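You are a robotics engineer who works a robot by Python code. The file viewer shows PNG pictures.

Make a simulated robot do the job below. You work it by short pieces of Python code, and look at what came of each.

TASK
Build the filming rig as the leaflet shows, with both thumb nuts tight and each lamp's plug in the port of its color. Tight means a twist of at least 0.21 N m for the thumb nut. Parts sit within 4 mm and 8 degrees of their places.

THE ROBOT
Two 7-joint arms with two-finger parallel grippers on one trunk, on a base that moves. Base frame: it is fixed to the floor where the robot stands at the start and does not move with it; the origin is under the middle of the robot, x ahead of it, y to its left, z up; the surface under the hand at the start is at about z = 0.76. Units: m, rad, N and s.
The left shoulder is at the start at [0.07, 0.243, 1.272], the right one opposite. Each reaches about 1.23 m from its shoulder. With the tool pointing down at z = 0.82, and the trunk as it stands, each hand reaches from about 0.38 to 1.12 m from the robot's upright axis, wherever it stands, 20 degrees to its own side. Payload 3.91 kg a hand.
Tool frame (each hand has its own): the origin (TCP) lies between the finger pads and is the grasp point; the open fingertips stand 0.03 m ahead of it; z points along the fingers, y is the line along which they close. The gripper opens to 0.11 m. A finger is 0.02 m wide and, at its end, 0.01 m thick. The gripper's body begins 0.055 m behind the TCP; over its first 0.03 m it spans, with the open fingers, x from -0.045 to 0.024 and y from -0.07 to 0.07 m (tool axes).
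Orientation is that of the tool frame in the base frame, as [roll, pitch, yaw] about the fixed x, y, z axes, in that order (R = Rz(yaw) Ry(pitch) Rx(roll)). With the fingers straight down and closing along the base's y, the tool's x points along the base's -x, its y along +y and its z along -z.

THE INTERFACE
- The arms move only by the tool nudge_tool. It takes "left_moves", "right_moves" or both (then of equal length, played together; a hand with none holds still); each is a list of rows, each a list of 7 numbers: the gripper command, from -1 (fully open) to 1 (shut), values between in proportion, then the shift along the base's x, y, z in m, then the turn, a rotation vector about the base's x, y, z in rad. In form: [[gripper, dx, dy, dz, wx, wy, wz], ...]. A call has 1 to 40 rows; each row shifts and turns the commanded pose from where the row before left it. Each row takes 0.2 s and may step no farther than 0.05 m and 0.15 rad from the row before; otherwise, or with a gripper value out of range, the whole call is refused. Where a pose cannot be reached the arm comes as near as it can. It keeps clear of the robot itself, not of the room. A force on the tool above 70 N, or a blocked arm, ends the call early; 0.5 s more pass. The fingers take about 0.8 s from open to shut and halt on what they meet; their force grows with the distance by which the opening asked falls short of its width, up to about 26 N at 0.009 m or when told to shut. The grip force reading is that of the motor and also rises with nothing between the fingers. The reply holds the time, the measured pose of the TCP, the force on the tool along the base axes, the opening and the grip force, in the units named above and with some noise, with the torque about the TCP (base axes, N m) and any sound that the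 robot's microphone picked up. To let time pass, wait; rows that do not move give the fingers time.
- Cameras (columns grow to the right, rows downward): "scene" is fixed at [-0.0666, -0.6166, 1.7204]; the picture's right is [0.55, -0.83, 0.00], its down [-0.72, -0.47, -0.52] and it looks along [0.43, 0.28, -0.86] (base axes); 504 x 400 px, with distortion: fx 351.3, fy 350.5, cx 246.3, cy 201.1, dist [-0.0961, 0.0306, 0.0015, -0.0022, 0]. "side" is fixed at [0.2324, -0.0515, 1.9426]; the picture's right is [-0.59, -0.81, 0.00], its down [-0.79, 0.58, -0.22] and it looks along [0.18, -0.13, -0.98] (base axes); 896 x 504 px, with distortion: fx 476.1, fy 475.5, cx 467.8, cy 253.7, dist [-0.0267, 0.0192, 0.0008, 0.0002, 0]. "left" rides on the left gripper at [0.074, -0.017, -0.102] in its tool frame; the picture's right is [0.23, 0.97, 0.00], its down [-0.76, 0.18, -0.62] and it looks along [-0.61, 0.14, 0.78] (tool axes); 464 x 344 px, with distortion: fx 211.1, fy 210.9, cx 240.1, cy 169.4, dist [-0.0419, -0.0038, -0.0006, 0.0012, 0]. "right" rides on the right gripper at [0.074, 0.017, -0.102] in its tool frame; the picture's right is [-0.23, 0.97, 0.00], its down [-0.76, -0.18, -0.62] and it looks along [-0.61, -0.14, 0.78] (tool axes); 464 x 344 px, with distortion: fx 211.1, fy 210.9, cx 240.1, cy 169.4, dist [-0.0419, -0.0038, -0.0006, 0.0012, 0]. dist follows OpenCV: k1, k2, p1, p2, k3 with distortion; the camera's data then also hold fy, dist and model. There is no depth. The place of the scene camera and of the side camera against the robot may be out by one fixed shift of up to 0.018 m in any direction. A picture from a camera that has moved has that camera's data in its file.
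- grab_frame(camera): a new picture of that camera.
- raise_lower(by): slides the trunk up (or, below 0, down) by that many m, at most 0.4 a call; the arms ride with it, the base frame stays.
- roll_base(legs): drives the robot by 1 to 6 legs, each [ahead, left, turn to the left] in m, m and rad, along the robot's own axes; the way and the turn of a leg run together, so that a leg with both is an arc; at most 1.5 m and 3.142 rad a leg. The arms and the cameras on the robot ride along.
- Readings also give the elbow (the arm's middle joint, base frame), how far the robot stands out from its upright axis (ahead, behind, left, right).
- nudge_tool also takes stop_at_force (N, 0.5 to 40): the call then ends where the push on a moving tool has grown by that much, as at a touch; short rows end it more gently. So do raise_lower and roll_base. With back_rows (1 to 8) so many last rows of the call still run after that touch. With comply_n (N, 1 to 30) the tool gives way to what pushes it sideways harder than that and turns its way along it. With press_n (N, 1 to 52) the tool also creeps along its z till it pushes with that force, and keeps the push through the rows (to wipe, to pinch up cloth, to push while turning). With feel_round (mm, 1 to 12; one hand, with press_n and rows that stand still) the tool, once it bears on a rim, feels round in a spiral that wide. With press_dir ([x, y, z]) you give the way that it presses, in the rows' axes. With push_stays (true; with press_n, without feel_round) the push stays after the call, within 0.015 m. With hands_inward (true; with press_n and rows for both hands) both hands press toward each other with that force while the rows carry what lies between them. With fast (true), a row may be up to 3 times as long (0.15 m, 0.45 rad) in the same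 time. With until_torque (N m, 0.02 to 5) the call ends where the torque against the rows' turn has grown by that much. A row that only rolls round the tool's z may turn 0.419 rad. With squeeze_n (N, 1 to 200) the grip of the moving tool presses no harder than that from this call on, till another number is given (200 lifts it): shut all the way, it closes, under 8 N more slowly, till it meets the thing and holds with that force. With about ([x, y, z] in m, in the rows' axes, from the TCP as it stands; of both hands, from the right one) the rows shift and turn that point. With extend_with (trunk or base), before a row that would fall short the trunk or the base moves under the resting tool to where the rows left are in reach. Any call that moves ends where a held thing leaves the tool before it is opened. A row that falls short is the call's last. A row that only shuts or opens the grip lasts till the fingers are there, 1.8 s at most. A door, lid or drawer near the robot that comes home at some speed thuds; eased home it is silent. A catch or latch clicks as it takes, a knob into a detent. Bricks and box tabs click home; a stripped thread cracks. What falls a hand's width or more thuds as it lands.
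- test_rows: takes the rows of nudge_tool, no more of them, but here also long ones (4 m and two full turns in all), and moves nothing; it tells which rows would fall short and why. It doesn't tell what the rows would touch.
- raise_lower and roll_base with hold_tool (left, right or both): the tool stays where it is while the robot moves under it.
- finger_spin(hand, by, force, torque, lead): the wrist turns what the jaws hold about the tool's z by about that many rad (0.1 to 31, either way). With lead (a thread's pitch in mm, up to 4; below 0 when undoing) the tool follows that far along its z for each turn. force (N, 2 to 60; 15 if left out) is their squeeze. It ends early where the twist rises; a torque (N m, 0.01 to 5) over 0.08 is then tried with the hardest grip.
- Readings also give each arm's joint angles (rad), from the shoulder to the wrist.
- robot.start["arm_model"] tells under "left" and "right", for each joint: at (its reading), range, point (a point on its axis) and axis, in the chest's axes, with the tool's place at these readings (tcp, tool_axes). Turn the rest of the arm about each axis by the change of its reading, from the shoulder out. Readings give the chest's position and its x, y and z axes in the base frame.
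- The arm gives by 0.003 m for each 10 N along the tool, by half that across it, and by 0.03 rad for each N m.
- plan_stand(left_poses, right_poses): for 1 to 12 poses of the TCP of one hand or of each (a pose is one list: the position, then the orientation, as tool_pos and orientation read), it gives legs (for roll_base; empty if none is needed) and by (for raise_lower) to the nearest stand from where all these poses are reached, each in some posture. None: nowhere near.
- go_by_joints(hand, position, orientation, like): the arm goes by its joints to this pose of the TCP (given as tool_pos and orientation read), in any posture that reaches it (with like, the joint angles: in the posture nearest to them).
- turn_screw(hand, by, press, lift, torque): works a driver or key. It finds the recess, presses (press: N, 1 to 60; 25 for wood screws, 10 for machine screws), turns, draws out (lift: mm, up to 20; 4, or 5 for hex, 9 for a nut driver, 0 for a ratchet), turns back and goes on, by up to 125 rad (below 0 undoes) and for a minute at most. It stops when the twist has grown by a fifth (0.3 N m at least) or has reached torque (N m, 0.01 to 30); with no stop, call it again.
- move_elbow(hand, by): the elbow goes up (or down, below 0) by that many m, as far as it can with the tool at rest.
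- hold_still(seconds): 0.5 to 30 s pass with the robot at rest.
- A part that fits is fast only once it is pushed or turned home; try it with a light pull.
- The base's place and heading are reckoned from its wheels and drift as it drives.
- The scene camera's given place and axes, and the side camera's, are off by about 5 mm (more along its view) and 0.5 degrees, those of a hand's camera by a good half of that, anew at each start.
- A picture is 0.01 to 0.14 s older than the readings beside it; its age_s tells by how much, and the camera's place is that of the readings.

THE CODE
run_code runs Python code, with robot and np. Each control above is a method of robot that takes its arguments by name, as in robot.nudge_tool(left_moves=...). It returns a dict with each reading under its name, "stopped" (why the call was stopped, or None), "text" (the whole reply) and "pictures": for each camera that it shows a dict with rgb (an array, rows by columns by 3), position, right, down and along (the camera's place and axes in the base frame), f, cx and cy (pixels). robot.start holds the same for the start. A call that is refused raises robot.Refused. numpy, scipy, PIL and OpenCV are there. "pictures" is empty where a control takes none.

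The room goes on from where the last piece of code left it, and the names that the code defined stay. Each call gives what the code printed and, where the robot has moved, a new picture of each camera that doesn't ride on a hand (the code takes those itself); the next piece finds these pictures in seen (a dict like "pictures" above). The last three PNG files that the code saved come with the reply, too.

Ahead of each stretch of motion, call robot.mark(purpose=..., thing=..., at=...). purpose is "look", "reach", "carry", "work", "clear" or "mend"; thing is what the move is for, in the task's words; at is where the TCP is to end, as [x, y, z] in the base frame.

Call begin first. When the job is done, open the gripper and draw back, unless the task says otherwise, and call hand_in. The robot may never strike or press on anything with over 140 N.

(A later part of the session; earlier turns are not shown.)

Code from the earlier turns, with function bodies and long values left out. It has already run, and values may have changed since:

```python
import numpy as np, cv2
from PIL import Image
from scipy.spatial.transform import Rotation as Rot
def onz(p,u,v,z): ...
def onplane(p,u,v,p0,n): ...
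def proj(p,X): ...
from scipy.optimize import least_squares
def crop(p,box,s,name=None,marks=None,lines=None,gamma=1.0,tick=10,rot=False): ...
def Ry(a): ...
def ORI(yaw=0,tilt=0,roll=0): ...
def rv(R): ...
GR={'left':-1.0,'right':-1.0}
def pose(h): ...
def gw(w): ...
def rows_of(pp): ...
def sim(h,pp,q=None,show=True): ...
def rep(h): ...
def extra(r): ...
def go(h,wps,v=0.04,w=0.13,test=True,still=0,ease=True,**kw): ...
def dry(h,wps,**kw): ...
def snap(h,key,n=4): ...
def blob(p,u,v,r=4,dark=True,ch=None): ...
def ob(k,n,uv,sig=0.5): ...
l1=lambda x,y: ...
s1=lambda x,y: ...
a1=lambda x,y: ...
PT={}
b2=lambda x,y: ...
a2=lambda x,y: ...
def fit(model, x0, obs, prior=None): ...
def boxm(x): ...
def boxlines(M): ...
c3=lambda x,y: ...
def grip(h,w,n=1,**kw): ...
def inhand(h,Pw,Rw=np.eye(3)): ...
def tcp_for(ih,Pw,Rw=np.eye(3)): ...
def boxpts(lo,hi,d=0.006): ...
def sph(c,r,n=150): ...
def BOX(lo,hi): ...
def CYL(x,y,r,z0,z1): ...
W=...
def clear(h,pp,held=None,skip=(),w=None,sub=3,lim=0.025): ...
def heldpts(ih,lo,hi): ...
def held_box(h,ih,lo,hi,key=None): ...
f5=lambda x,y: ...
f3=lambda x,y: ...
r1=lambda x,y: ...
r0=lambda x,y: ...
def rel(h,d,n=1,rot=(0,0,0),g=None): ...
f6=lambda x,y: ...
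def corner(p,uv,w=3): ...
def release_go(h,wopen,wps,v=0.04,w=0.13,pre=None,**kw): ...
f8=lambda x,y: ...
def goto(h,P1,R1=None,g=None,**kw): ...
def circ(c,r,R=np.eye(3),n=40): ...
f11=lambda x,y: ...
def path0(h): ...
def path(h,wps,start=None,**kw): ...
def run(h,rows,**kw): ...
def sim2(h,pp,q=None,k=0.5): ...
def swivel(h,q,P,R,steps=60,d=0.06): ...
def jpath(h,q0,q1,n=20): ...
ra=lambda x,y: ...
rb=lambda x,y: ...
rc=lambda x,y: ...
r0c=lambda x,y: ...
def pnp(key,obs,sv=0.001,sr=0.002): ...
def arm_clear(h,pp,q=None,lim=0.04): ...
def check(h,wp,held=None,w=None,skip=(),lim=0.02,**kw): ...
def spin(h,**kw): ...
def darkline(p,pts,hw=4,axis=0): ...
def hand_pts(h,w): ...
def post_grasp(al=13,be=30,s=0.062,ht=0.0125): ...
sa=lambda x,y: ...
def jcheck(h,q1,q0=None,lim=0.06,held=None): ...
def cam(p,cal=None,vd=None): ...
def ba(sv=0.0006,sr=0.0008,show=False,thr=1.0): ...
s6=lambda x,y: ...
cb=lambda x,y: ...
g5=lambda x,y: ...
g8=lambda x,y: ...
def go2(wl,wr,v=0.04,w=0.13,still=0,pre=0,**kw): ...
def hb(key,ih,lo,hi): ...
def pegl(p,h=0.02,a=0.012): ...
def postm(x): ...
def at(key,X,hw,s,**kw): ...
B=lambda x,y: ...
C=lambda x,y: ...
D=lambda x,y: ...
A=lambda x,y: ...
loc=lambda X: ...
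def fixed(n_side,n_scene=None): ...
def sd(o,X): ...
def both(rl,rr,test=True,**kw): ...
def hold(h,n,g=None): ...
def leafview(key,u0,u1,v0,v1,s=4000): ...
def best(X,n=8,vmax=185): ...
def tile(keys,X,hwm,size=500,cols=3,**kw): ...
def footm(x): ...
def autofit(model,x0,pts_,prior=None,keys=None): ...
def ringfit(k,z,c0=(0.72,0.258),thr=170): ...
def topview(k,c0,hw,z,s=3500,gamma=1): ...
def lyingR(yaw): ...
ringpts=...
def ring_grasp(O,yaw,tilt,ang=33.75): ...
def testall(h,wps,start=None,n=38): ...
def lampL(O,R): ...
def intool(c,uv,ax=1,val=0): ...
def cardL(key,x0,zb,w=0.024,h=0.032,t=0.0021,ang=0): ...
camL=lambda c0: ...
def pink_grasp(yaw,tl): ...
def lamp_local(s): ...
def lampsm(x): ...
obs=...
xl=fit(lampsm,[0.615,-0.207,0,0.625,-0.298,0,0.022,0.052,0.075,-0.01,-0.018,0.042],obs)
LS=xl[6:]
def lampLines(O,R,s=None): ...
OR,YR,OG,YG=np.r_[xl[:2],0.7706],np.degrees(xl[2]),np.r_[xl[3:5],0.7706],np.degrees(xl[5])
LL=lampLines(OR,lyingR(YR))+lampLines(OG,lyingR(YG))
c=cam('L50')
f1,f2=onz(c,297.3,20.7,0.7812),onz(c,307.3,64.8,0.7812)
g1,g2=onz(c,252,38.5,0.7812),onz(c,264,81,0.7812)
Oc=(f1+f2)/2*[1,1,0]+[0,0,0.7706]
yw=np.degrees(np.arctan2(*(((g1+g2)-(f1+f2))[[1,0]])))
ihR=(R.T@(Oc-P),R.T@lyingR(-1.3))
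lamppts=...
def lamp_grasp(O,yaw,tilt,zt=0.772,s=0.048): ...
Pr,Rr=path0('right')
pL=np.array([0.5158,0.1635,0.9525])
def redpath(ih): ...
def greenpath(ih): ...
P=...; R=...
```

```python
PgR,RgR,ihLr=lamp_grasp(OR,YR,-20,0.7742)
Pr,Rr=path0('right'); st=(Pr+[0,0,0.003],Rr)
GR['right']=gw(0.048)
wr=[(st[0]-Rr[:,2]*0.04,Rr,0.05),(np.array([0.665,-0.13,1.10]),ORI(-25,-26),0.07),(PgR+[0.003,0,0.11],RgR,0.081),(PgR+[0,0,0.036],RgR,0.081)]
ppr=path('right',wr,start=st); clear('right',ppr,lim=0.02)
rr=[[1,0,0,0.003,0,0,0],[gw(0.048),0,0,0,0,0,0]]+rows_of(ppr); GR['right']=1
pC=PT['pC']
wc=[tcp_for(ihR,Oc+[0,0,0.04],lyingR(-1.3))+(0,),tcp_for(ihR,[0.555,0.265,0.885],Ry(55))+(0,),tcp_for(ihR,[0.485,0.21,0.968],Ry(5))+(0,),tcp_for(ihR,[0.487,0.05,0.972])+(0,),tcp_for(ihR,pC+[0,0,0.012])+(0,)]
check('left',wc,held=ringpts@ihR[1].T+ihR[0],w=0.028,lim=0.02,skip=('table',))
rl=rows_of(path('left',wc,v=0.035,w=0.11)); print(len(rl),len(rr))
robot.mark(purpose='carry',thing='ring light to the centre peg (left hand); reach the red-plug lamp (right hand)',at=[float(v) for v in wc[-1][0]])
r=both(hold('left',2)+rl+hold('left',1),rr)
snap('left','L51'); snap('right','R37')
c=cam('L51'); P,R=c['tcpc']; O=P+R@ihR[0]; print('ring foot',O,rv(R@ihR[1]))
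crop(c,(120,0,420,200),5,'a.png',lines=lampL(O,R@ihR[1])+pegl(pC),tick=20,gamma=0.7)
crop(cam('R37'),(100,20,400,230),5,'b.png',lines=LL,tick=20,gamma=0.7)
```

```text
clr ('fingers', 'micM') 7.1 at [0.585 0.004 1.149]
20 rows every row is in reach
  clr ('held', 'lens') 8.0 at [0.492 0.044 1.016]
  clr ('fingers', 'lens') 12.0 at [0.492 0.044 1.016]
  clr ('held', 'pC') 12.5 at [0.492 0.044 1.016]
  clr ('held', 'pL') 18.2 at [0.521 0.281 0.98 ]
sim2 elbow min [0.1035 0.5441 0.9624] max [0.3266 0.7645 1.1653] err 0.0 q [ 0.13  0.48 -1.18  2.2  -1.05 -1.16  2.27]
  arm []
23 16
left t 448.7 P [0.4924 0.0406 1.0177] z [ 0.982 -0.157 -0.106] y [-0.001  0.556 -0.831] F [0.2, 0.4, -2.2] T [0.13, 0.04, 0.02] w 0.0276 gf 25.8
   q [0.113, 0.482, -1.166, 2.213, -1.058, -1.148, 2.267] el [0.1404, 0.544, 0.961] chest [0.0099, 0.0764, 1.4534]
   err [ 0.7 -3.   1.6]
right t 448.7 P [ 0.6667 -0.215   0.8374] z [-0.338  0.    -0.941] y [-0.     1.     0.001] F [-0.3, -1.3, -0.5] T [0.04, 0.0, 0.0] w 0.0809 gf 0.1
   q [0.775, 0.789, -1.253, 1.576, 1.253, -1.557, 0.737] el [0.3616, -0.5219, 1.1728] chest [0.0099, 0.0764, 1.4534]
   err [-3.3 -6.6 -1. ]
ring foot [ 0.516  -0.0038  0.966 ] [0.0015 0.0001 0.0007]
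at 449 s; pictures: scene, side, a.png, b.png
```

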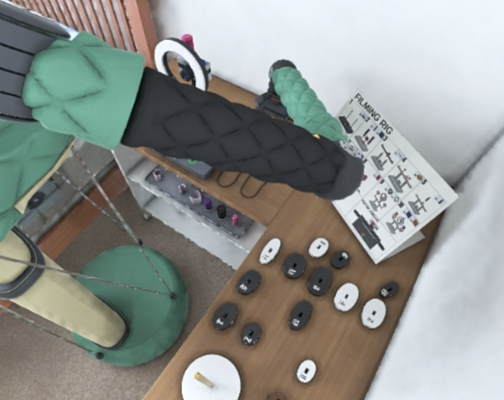

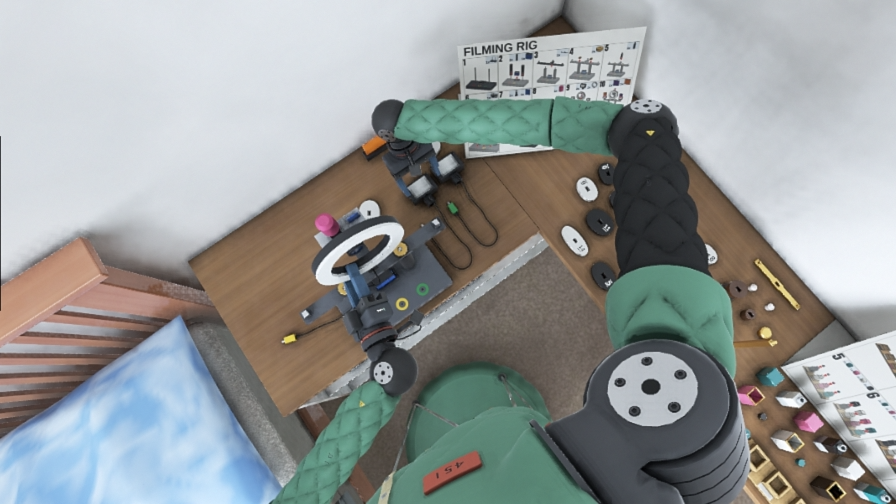

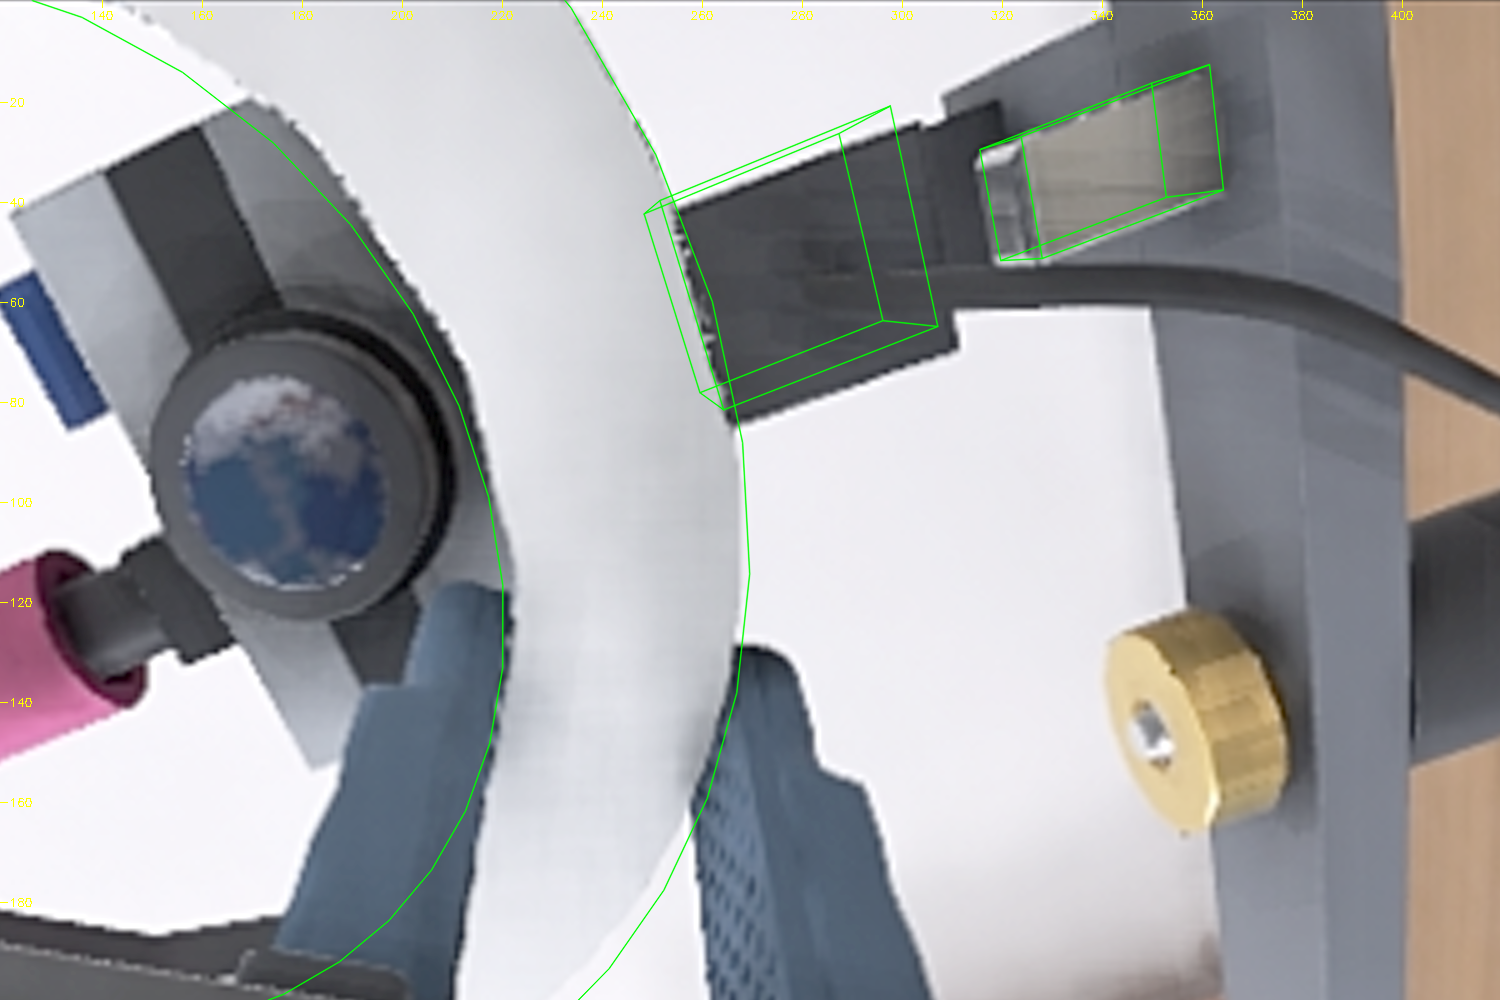

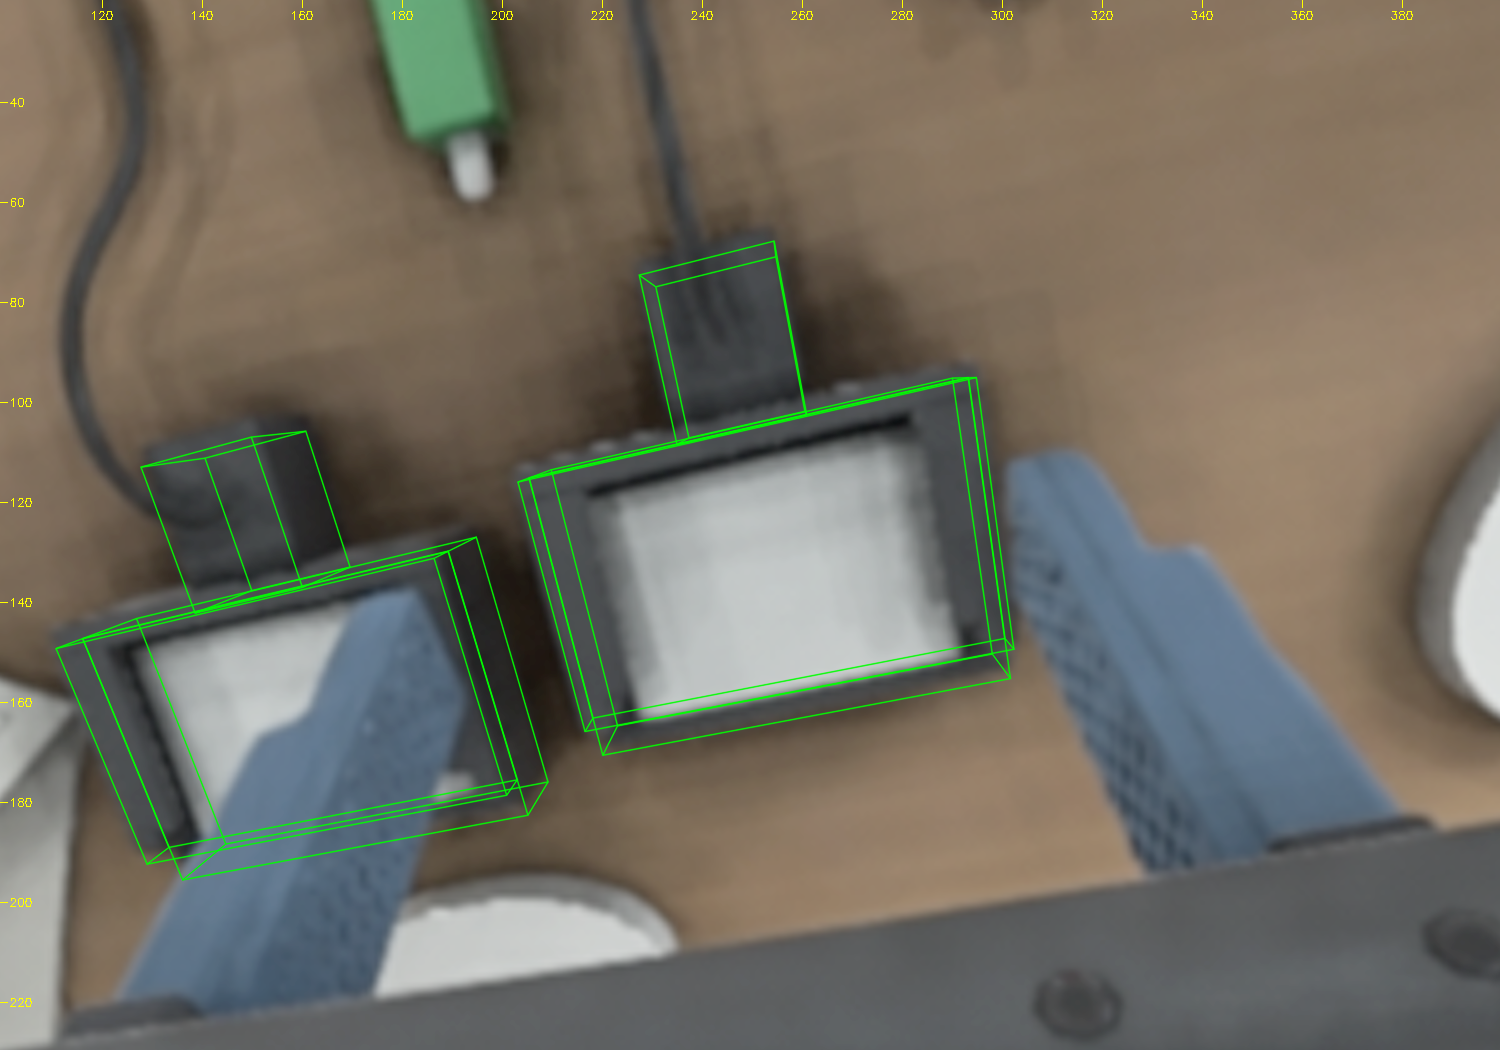

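```python
Image.fromarray(np.vstack([crop(cam(k),(110,0,330,125),6.5,tick=10,gamma=0.6) for k in('L50','L51')])).save('a.png')
crop(cam('L51'),(0,0,464,344),3,'b.png',tick=50)
fixed('S12','C10')
c=cam('L51'); P,R=c['tcpc']; O=P+R@ihR[0]
Image.fromarray(np.hstack([at('C10',[0.515,0,1.07],45,8,lines=lampL(O,R@ihR[1])),at('S12',[0.515,0,1.07],60,6,lines=lampL(O,R@ihR[1]))])).save('c.png')
```

```text
at 449 s; pictures: a.png, b.png, c.png
```

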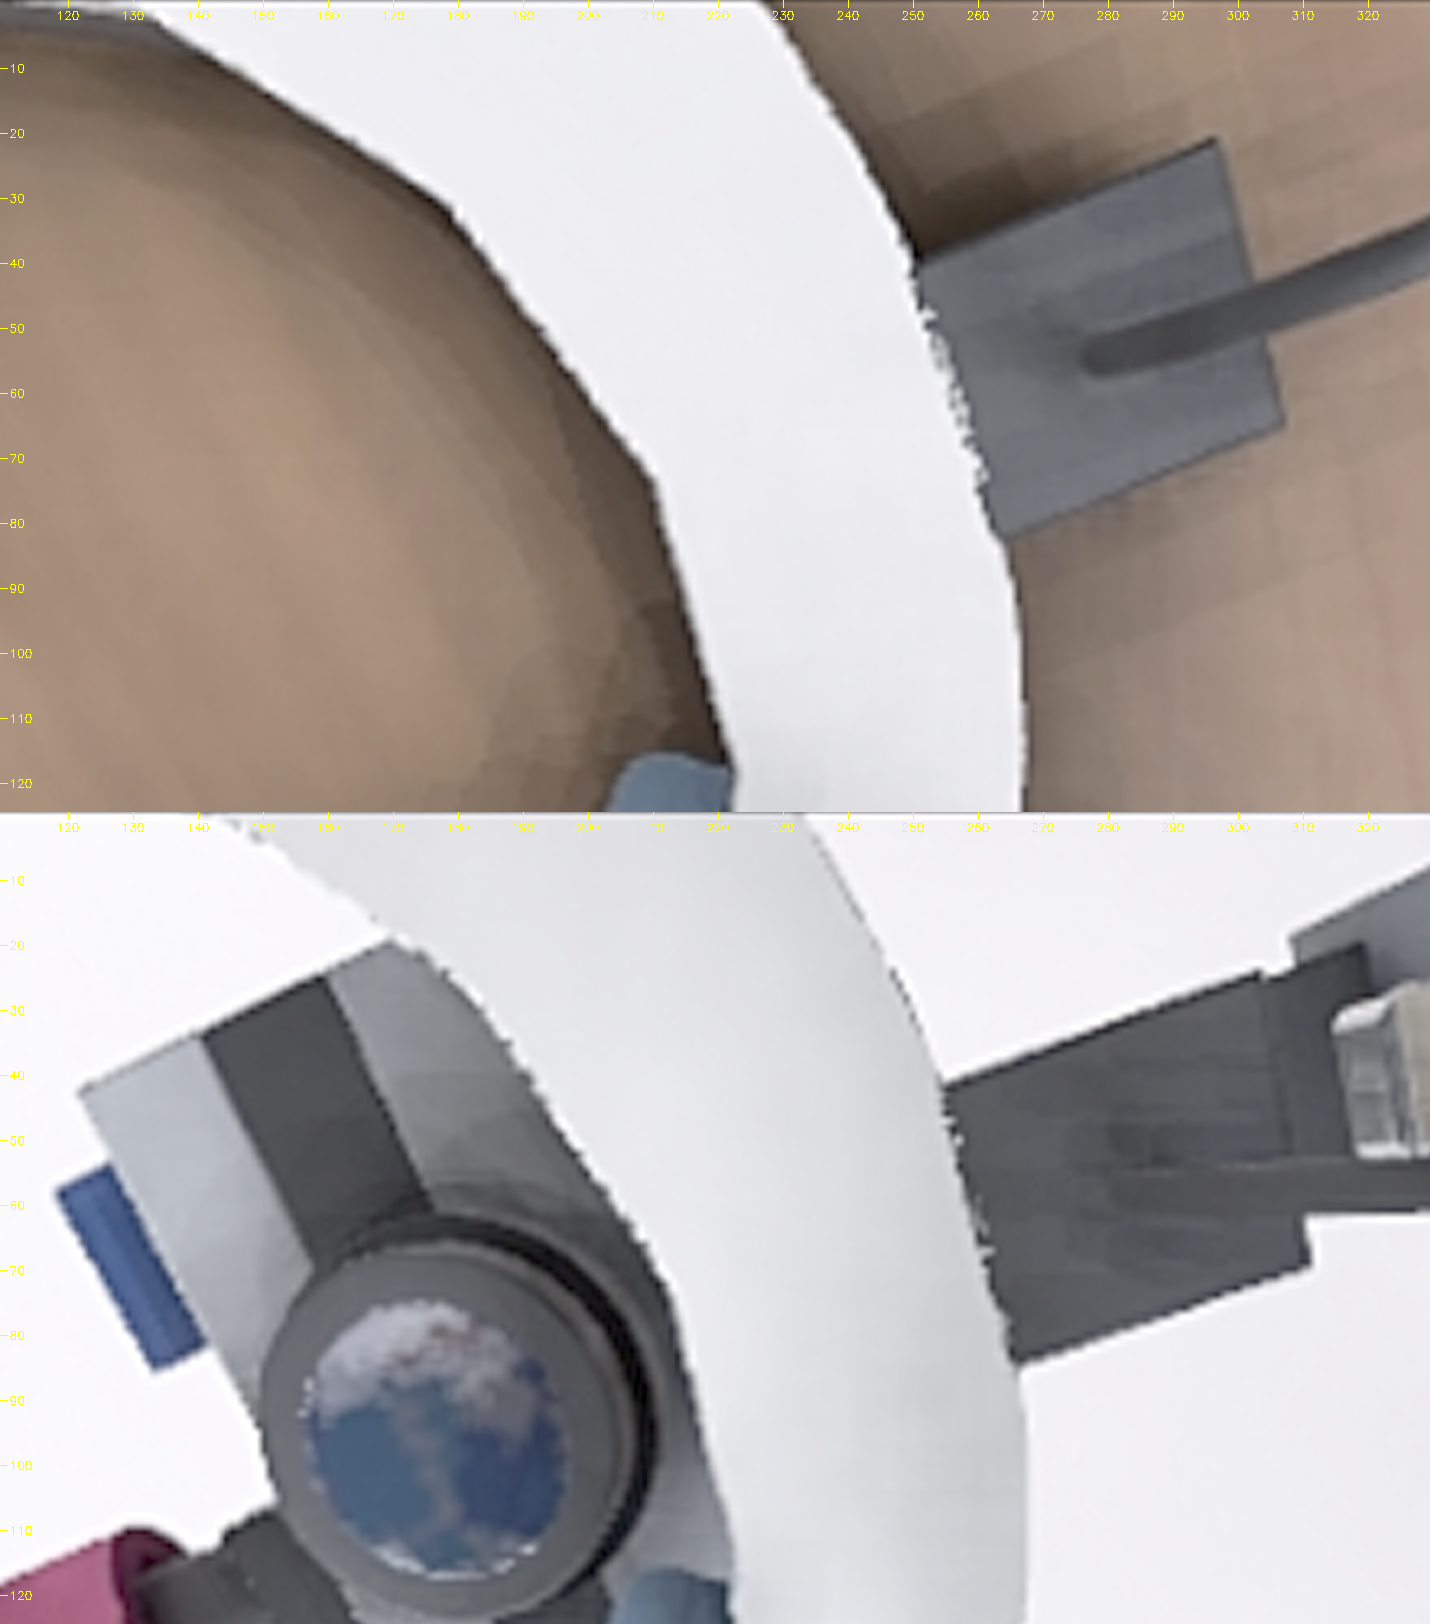

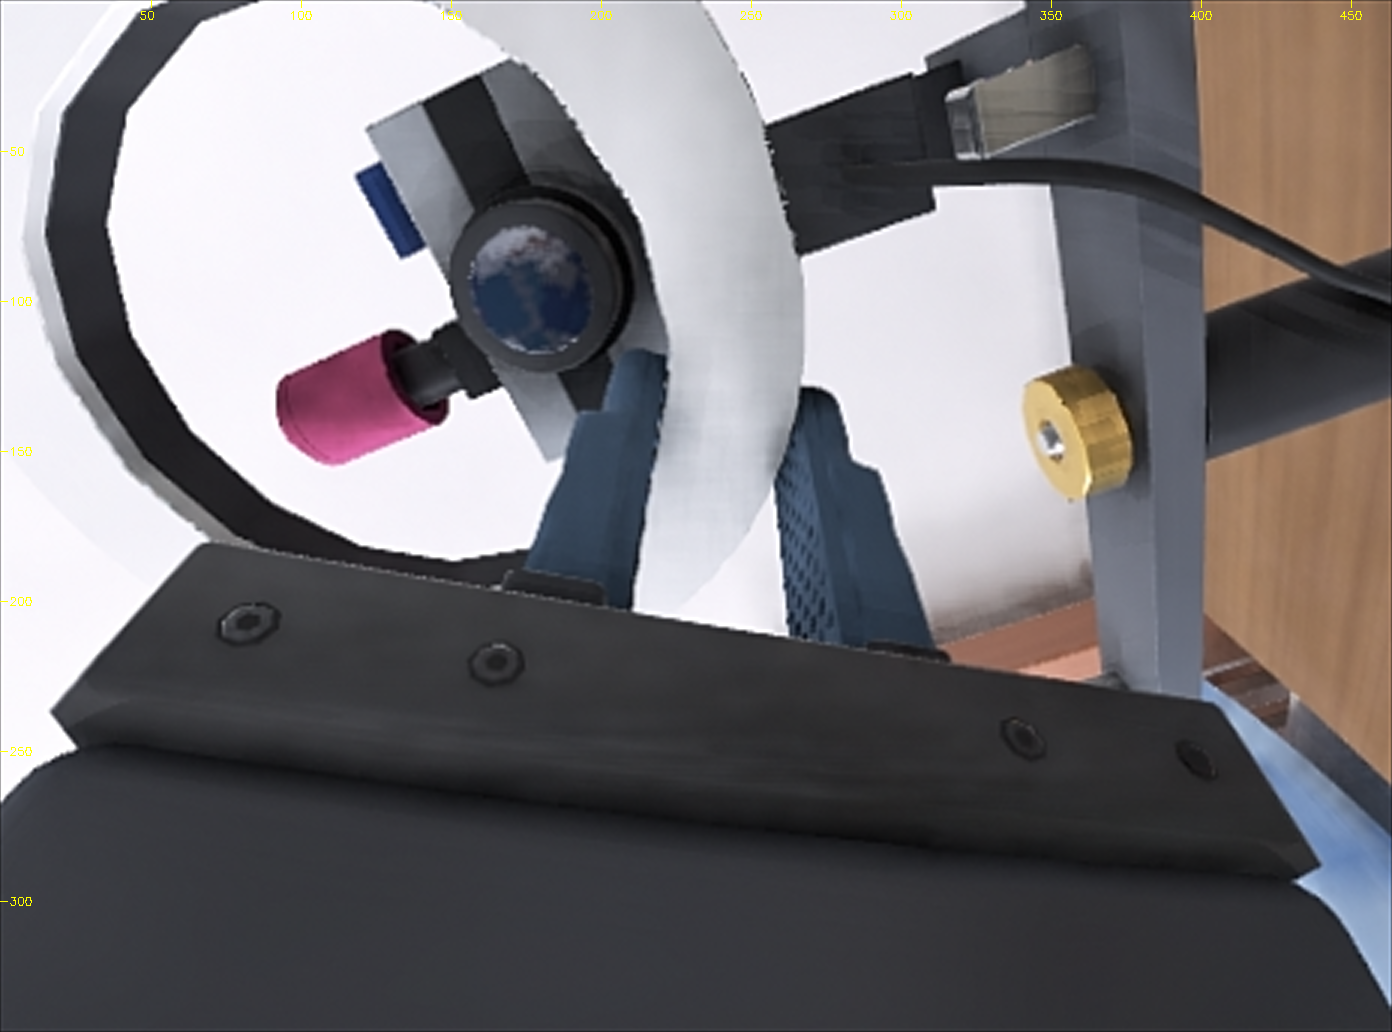

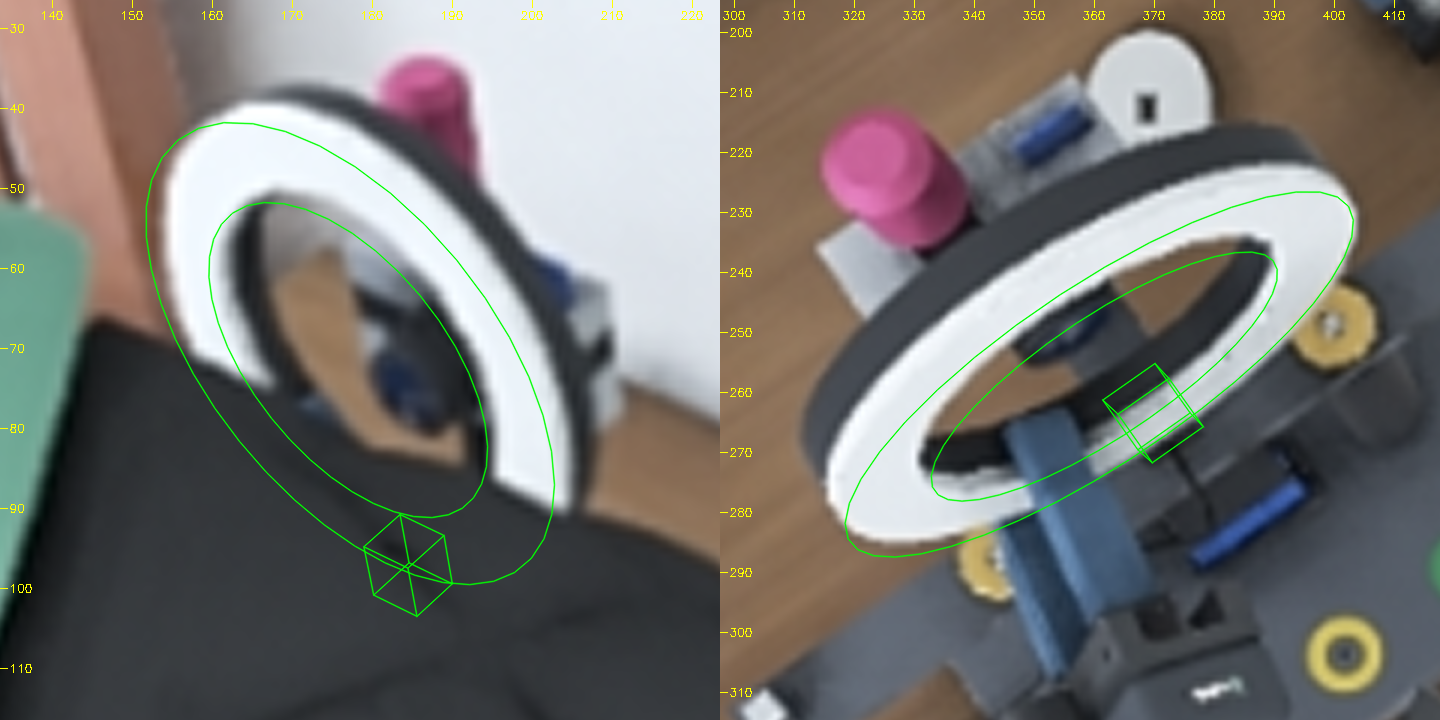

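```python
def ringM(s):
    rv_,zc,xf=s; M={}
    for k in range(16):
        a=np.radians(22.5*k); d=np.array([0,np.sin(a),-np.cos(a)])
        M[('f',k)]=d*rv_+[xf,0,zc]; M[('b',k)]=d*rv_+[0.0106,0,zc]
    for j in(-1,1): M[('m',j)]=np.array([-0.0106,j*0.0106,0])
    return M
a=crop(cam('L50'),(0,0,140,200),5.5,tick=10,gamma=0.7); b=crop(cam('L51'),(0,0,140,200),5.5,tick=10,gamma=0.7)
Image.fromarray(np.hstack([a,b])).save('a.png')
c=cam('L50'); P,R=c['tcpc']; O=P+R@ihR[0]; Ro=R@ihR[1]
print({k:proj(c,O+Ro@v).round(0).tolist() for k,v in ringM([0.0632,0.112,-0.0108]).items()})
crop(cam('L51'),(300,5,375,65),16,'b.png',tick=5)
```

```text
{('f', 0): [214.0, 79.0], ('b', 0): [217.0, 76.0], ('f', 1): [223.0, 124.0], ('b', 1): [224.0, 115.0], ('f', 2): [216.0, 161.0], ('b', 2): [218.0, 148.0], ('f', 3): [196.0, 187.0], ('b', 3): [200.0, 172.0], ('f', 4): [169.0, 203.0], ('b', 4): [176.0, 187.0], ('f', 5): [136.0, 208.0], ('b', 5): [146.0, 191.0], ('f', 6): [101.0, 202.0], ('b', 6): [115.0, 186.0], ('f', 7): [66.0, 186.0], ('b', 7): [84.0, 171.0], ('f', 8): [35.0, 158.0], ('b', 8): [58.0, 146.0], ('f', 9): [12.0, 122.0], ('b', 9): [39.0, 113.0], ('f', 10): [3.0, 79.0], ('b', 10): [33.0, 75.0], ('f', 11): [13.0, 37.0], ('b', 11): [43.0, 38.0], ('f', 12): [41.0, 3.0], ('b', 12): [70.0, 10.0], ('f', 13): [87.0, -11.0], ('b', 13): [110.0, -1.0], ('f', 14): [140.0, 1.0], ('b', 14): [154.0, 9.0], ('f', 15): [186.0, 34.0], ('b', 15): [193.0, 38.0], ('m', -1): [298.0, 21.0], ('m', 1): [307.0, 65.0]}
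at 449 s; pictures: a.png, b.png
```

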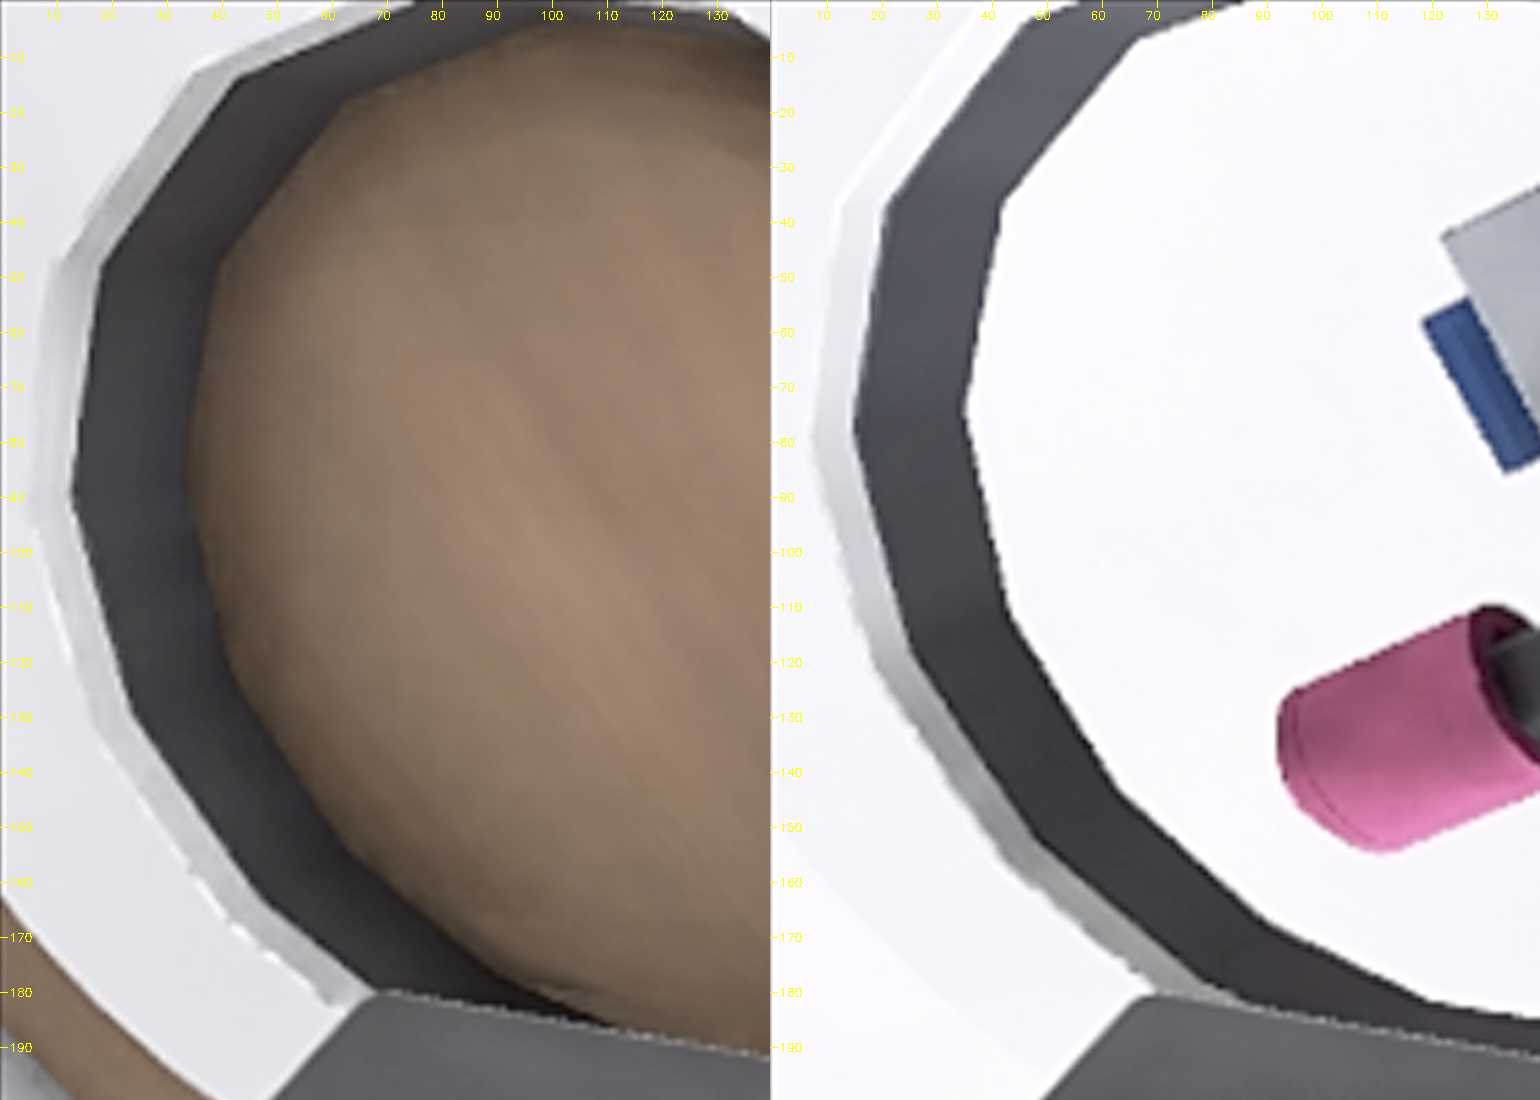

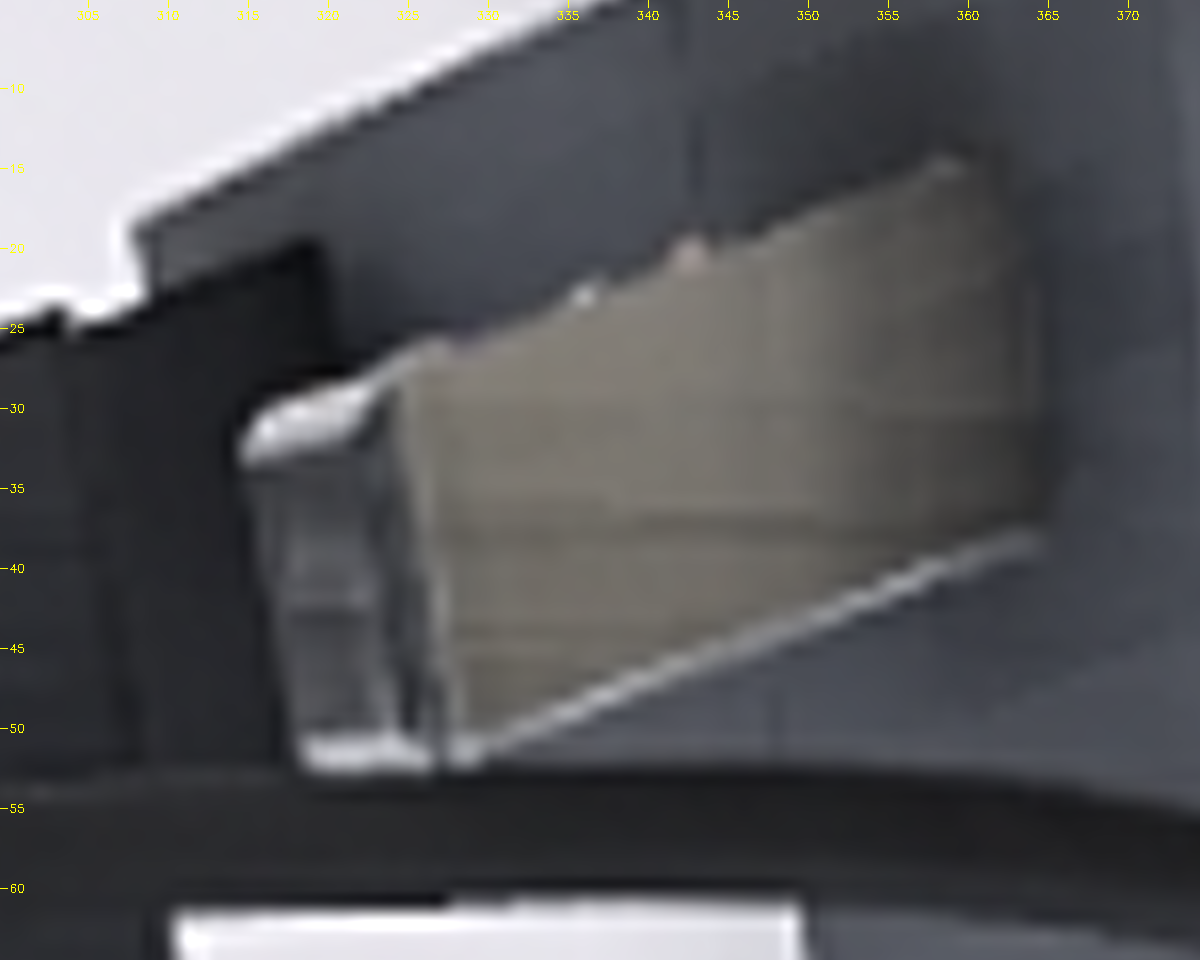

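```python
c0=cam('L50'); P0,R0=c0['tcpc']; O0=P0+R0@ihR[0]; Ro0=R0@ihR[1]
cor=[((62,18.5),(66.5,7),0.76),((39.5,47.5),(42,36),0.76),((33.5,85),(35.3,75),0.76),((42,122),(43.3,112),0.76),((63,154.5),(63,143.5),0.76),
((43,13.7),(46.5,2),0.776),((18.3,48),(21,37.5),0.776),((13,90),(15.3,78.5),0.776),((24,129.5),(26,118.5),0.776),
((210,73.5),(212.3,73),0.7812),((178.3,31),(183.5,30),0.7812),((297,20.7),(303.5,23.7),0.7812),((307.3,64.8),(311.5,69.5),0.7812),((251,39.8),(254.5,41.5),0.7812),((264,82.7),(266,84.5),0.7812)]
XL=np.array([Ro0.T@(onz(c0,*a,z)-O0) for a,b,z in cor]); print(XL.round(4)); print(np.hypot(XL[:,1],XL[:,2]-0.112).round(4))
def fit_held(key,XL,uvs,ih0,pw=None):
    c=cam(key); P,R=c['tcpc']; O=P+R@ih0[0]; Ro=R@ih0[1]
    def f(x):
        r=(proj(c,O+x[:3]+XL@(Rot.from_rotvec(x[3:]).as_matrix()@Ro).T)-uvs).ravel()
        return r if pw is None else np.r_[r,x*pw]
    s=least_squares(f,np.zeros(6),x_scale=1e-3); print('res',s.fun.round(1)); J=s.jac; print('sd',np.sqrt(np.diag(np.linalg.inv(J.T@J)))*0.5)
    O2=O+s.x[:3]; R2=Rot.from_rotvec(s.x[3:]).as_matrix()@Ro; print('O',O2,'rot deg',np.degrees(rv(R2)))
    return (R.T@(O2-P),R.T@R2),O2,R2
ihR2,O2,R2=fit_held('L51',XL,np.array([b for a,b,z in cor]),ihR)
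c=cam('L51')
print('peg front-face corners on x=0.5092:',[onplane(c,*uv,[0.5092,0,0],[1,0,0]).round(4) for uv in[(324.5,26.3),(328,52.3),(362.5,13),(365.5,38.5)]])
print('peg base on z=0.932:',[onz(c,*uv,0.932).round(4) for uv in[(362.5,13),(365.5,38.5)]],'nut',onz(c,350,146.5,0.947))
```

```text
[[ 0.0106 -0.0616  0.1187]
 [ 0.0106 -0.0552  0.1416]
 [ 0.0106 -0.0398  0.1607]
 [ 0.0106 -0.0184  0.1732]
 [ 0.0106  0.007   0.1764]
 [-0.0054 -0.0616  0.1175]
 [-0.0054 -0.0548  0.1414]
 [-0.0054 -0.0392  0.1609]
 [-0.0054 -0.018   0.1728]
 [-0.0106 -0.0035  0.0498]
 [-0.0106 -0.0269  0.0564]
 [-0.0106 -0.0107  0.0003]
 [-0.0106  0.0106 -0.0001]
 [-0.0106 -0.0106  0.0243]
 [-0.0106  0.0112  0.0243]]
[0.062  0.0626 0.0629 0.0639 0.0648 0.0618 0.0622 0.0627 0.0634 0.0623 0.0618 0.1122 0.1126 0.0884 0.0884]
res [-0.8  1.   0.3  0.3  0.2 -1.3  0.  -1.1  0.6  0.5  0.1  1.6  0.  -0.5 -0.3  0.3 -0.7 -0.1  0.5 -0.1 -0.8 -1.4 -0.3  0.7 -0.6 -0.2  1.2 -0.2  0.5  0.4]
sd [0.0005 0.0001 0.0001 0.001  0.0032 0.0048]
O [ 0.5138 -0.0015  0.9643] rot deg [ 2.7046  2.1622 -1.7153]
peg front-face corners on x=0.5092: [array([ 0.5092, -0.0074,  0.9521]), array([0.5092, 0.0052, 0.9526]), array([ 0.5092, -0.0069,  0.932 ]), array([0.5092, 0.0054, 0.9319])]
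peg base on z=0.932: [array([ 0.5093, -0.0069,  0.932 ]), array([0.509 , 0.0054, 0.932 ])] nut [0.5117 0.0672 0.947 ]
at 449 s; pictures: none, as the robot has not moved
```

```python
from scipy.ndimage import map_coordinates, gaussian_filter1d
def edge_at(c,uv,n,rng=3.0,pol=0,g=None):
    g=c['rgb'].astype(float).mean(2) if g is None else g
    t=np.arange(-rng,rng+.01,0.1); tv=np.array([-n[1],n[0]])
    pr=np.mean([map_coordinates(g,[uv[1]+t*n[1]+s*tv[1],uv[0]+t*n[0]+s*tv[0]],order=1) for s in(-1,0,1)],0)
    d=gaussian_filter1d(pr,5,order=1); d=d*pol if pol else np.abs(d); i=np.argmax(d)
    if i in(0,len(t)-1): return None,0
    return t[i],d[i]*10
def seg_pts(c,segs,O,Ro,n=5,rng=3.0,thr=3):
    out=[]; g=c['rgb'].astype(float).mean(2); H,Wd=g.shape
    for a,b in segs:
        for s in np.linspace(0.2,0.8,n):
            X=a+(b-a)*s; uv=proj(c,O+Ro@X); d=proj(c,O+Ro@(X+(b-a)*0.01))-uv; d/=np.linalg.norm(d); nn=np.array([-d[1],d[0]])
            if not(4<uv[0]<Wd-4 and 4<uv[1]<H-4): continue
            t,st_=edge_at(c,uv,nn,rng,g=g)
            if t is not None and st_>thr: out.append((X,uv+t*nn,nn))
    return out
def fit_edges(items,O,Ro,pw=None,it=3,rng=3.0,verbose=True):
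    # items: list of (cam,segs)
    for _ in range(it):
        E=[(c,seg_pts(c,segs,O,Ro,rng=rng)) for c,segs in items]
        def f(x):
            Rn=Rot.from_rotvec(x[3:]).as_matrix()@Ro
            r=np.concatenate([((proj(c,O+x[:3]+np.array([e[0] for e in e_])@Rn.T)-np.array([e[1] for e in e_]))*np.array([e[2] for e in e_])).sum(1) for c,e_ in E if e_])
            return r if pw is None else np.r_[r,x*pw]
        s=least_squares(f,np.zeros(6),x_scale=1e-3,loss='soft_l1',f_scale=0.5)
        O=O+s.x[:3]; Ro=Rot.from_rotvec(s.x[3:]).as_matrix()@Ro
    if verbose: print('n',len(s.fun),'rms',s.fun.std().round(2),'O',O.round(4),'rot',np.degrees(rv(Ro)).round(2),'sd',(np.sqrt(np.diag(np.linalg.inv(s.jac.T@s.jac)))*0.5).round(4))
    return O,Ro
# refine each segment in L50, then track in L51
pairs=[(0,1),(1,2),(2,3),(3,4),(5,6),(6,7),(7,8),(9,10),(11,13),(12,14),(11,12)]
segs=[]
extra_=[(XL[9],Ro0.T@(onz(c0,222.3,116,0.7812)-O0)),(Ro0.T@(onz(c0,228,0,0.7812)-O0),Ro0.T@(onz(c0,241,21,0.7812)-O0)),(Ro0.T@(onz(c0,241,21,0.7812)-O0),XL[13])]
for a,b in [(XL[i],XL[j]) for i,j in pairs]+extra_:
    e=seg_pts(c0,[(a,b)],O0,Ro0,n=7,rng=2.5,thr=2)
    if len(e)<4: print('skip'); continue
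    Xs=np.array([Ro0.T@(onplane(c0,*q[1],O0+Ro0@a,Ro0[:,0])-O0) for q in e]); ss=np.array([(q[0]-a)@(b-a)/((b-a)@(b-a)) for q in e])
    co=np.polyfit(ss,Xs,1); segs.append((co[1],co[0]+co[1]))
O3,R3=fit_edges([(cam('L51'),segs)],O2,R2,rng=2.0)
c=cam('S12'); print([proj(c,X).round(1) for X in([0.5145,-0.0716,0.947],[0.5775,0.0104,1.1435])])
Image.fromarray(np.hstack([at('C10',[0.515,0,1.07],45,8,lines=lampL(O3,R3)+[circ([0.5775,0.0104,1.1435],0.0098)]),at('S12',[0.515,0,1.07],60,6,lines=lampL(O3,R3)+[circ([0.5775,0.0104,1.1435],0.0098),circ([0.5145,-0.0716,0.946],0.015)])])).save('c.png')
crop(cam('L51'),(0,0,330,200),4.5,'a.png',lines=[[O3+R3@a,O3+R3@b] for a,b in segs],tick=20,gamma=0.7)
```

```text
n 66 rms 0.38 O [ 0.5128 -0.0019  0.9642] rot [ 2.45  2.43 -1.68] sd [0.0005 0.0001 0.0001 0.0028 0.0025 0.0055]
[array([399.6, 248.2]), array([323.7, 221.2])]
at 449 s; pictures: c.png, a.png
```

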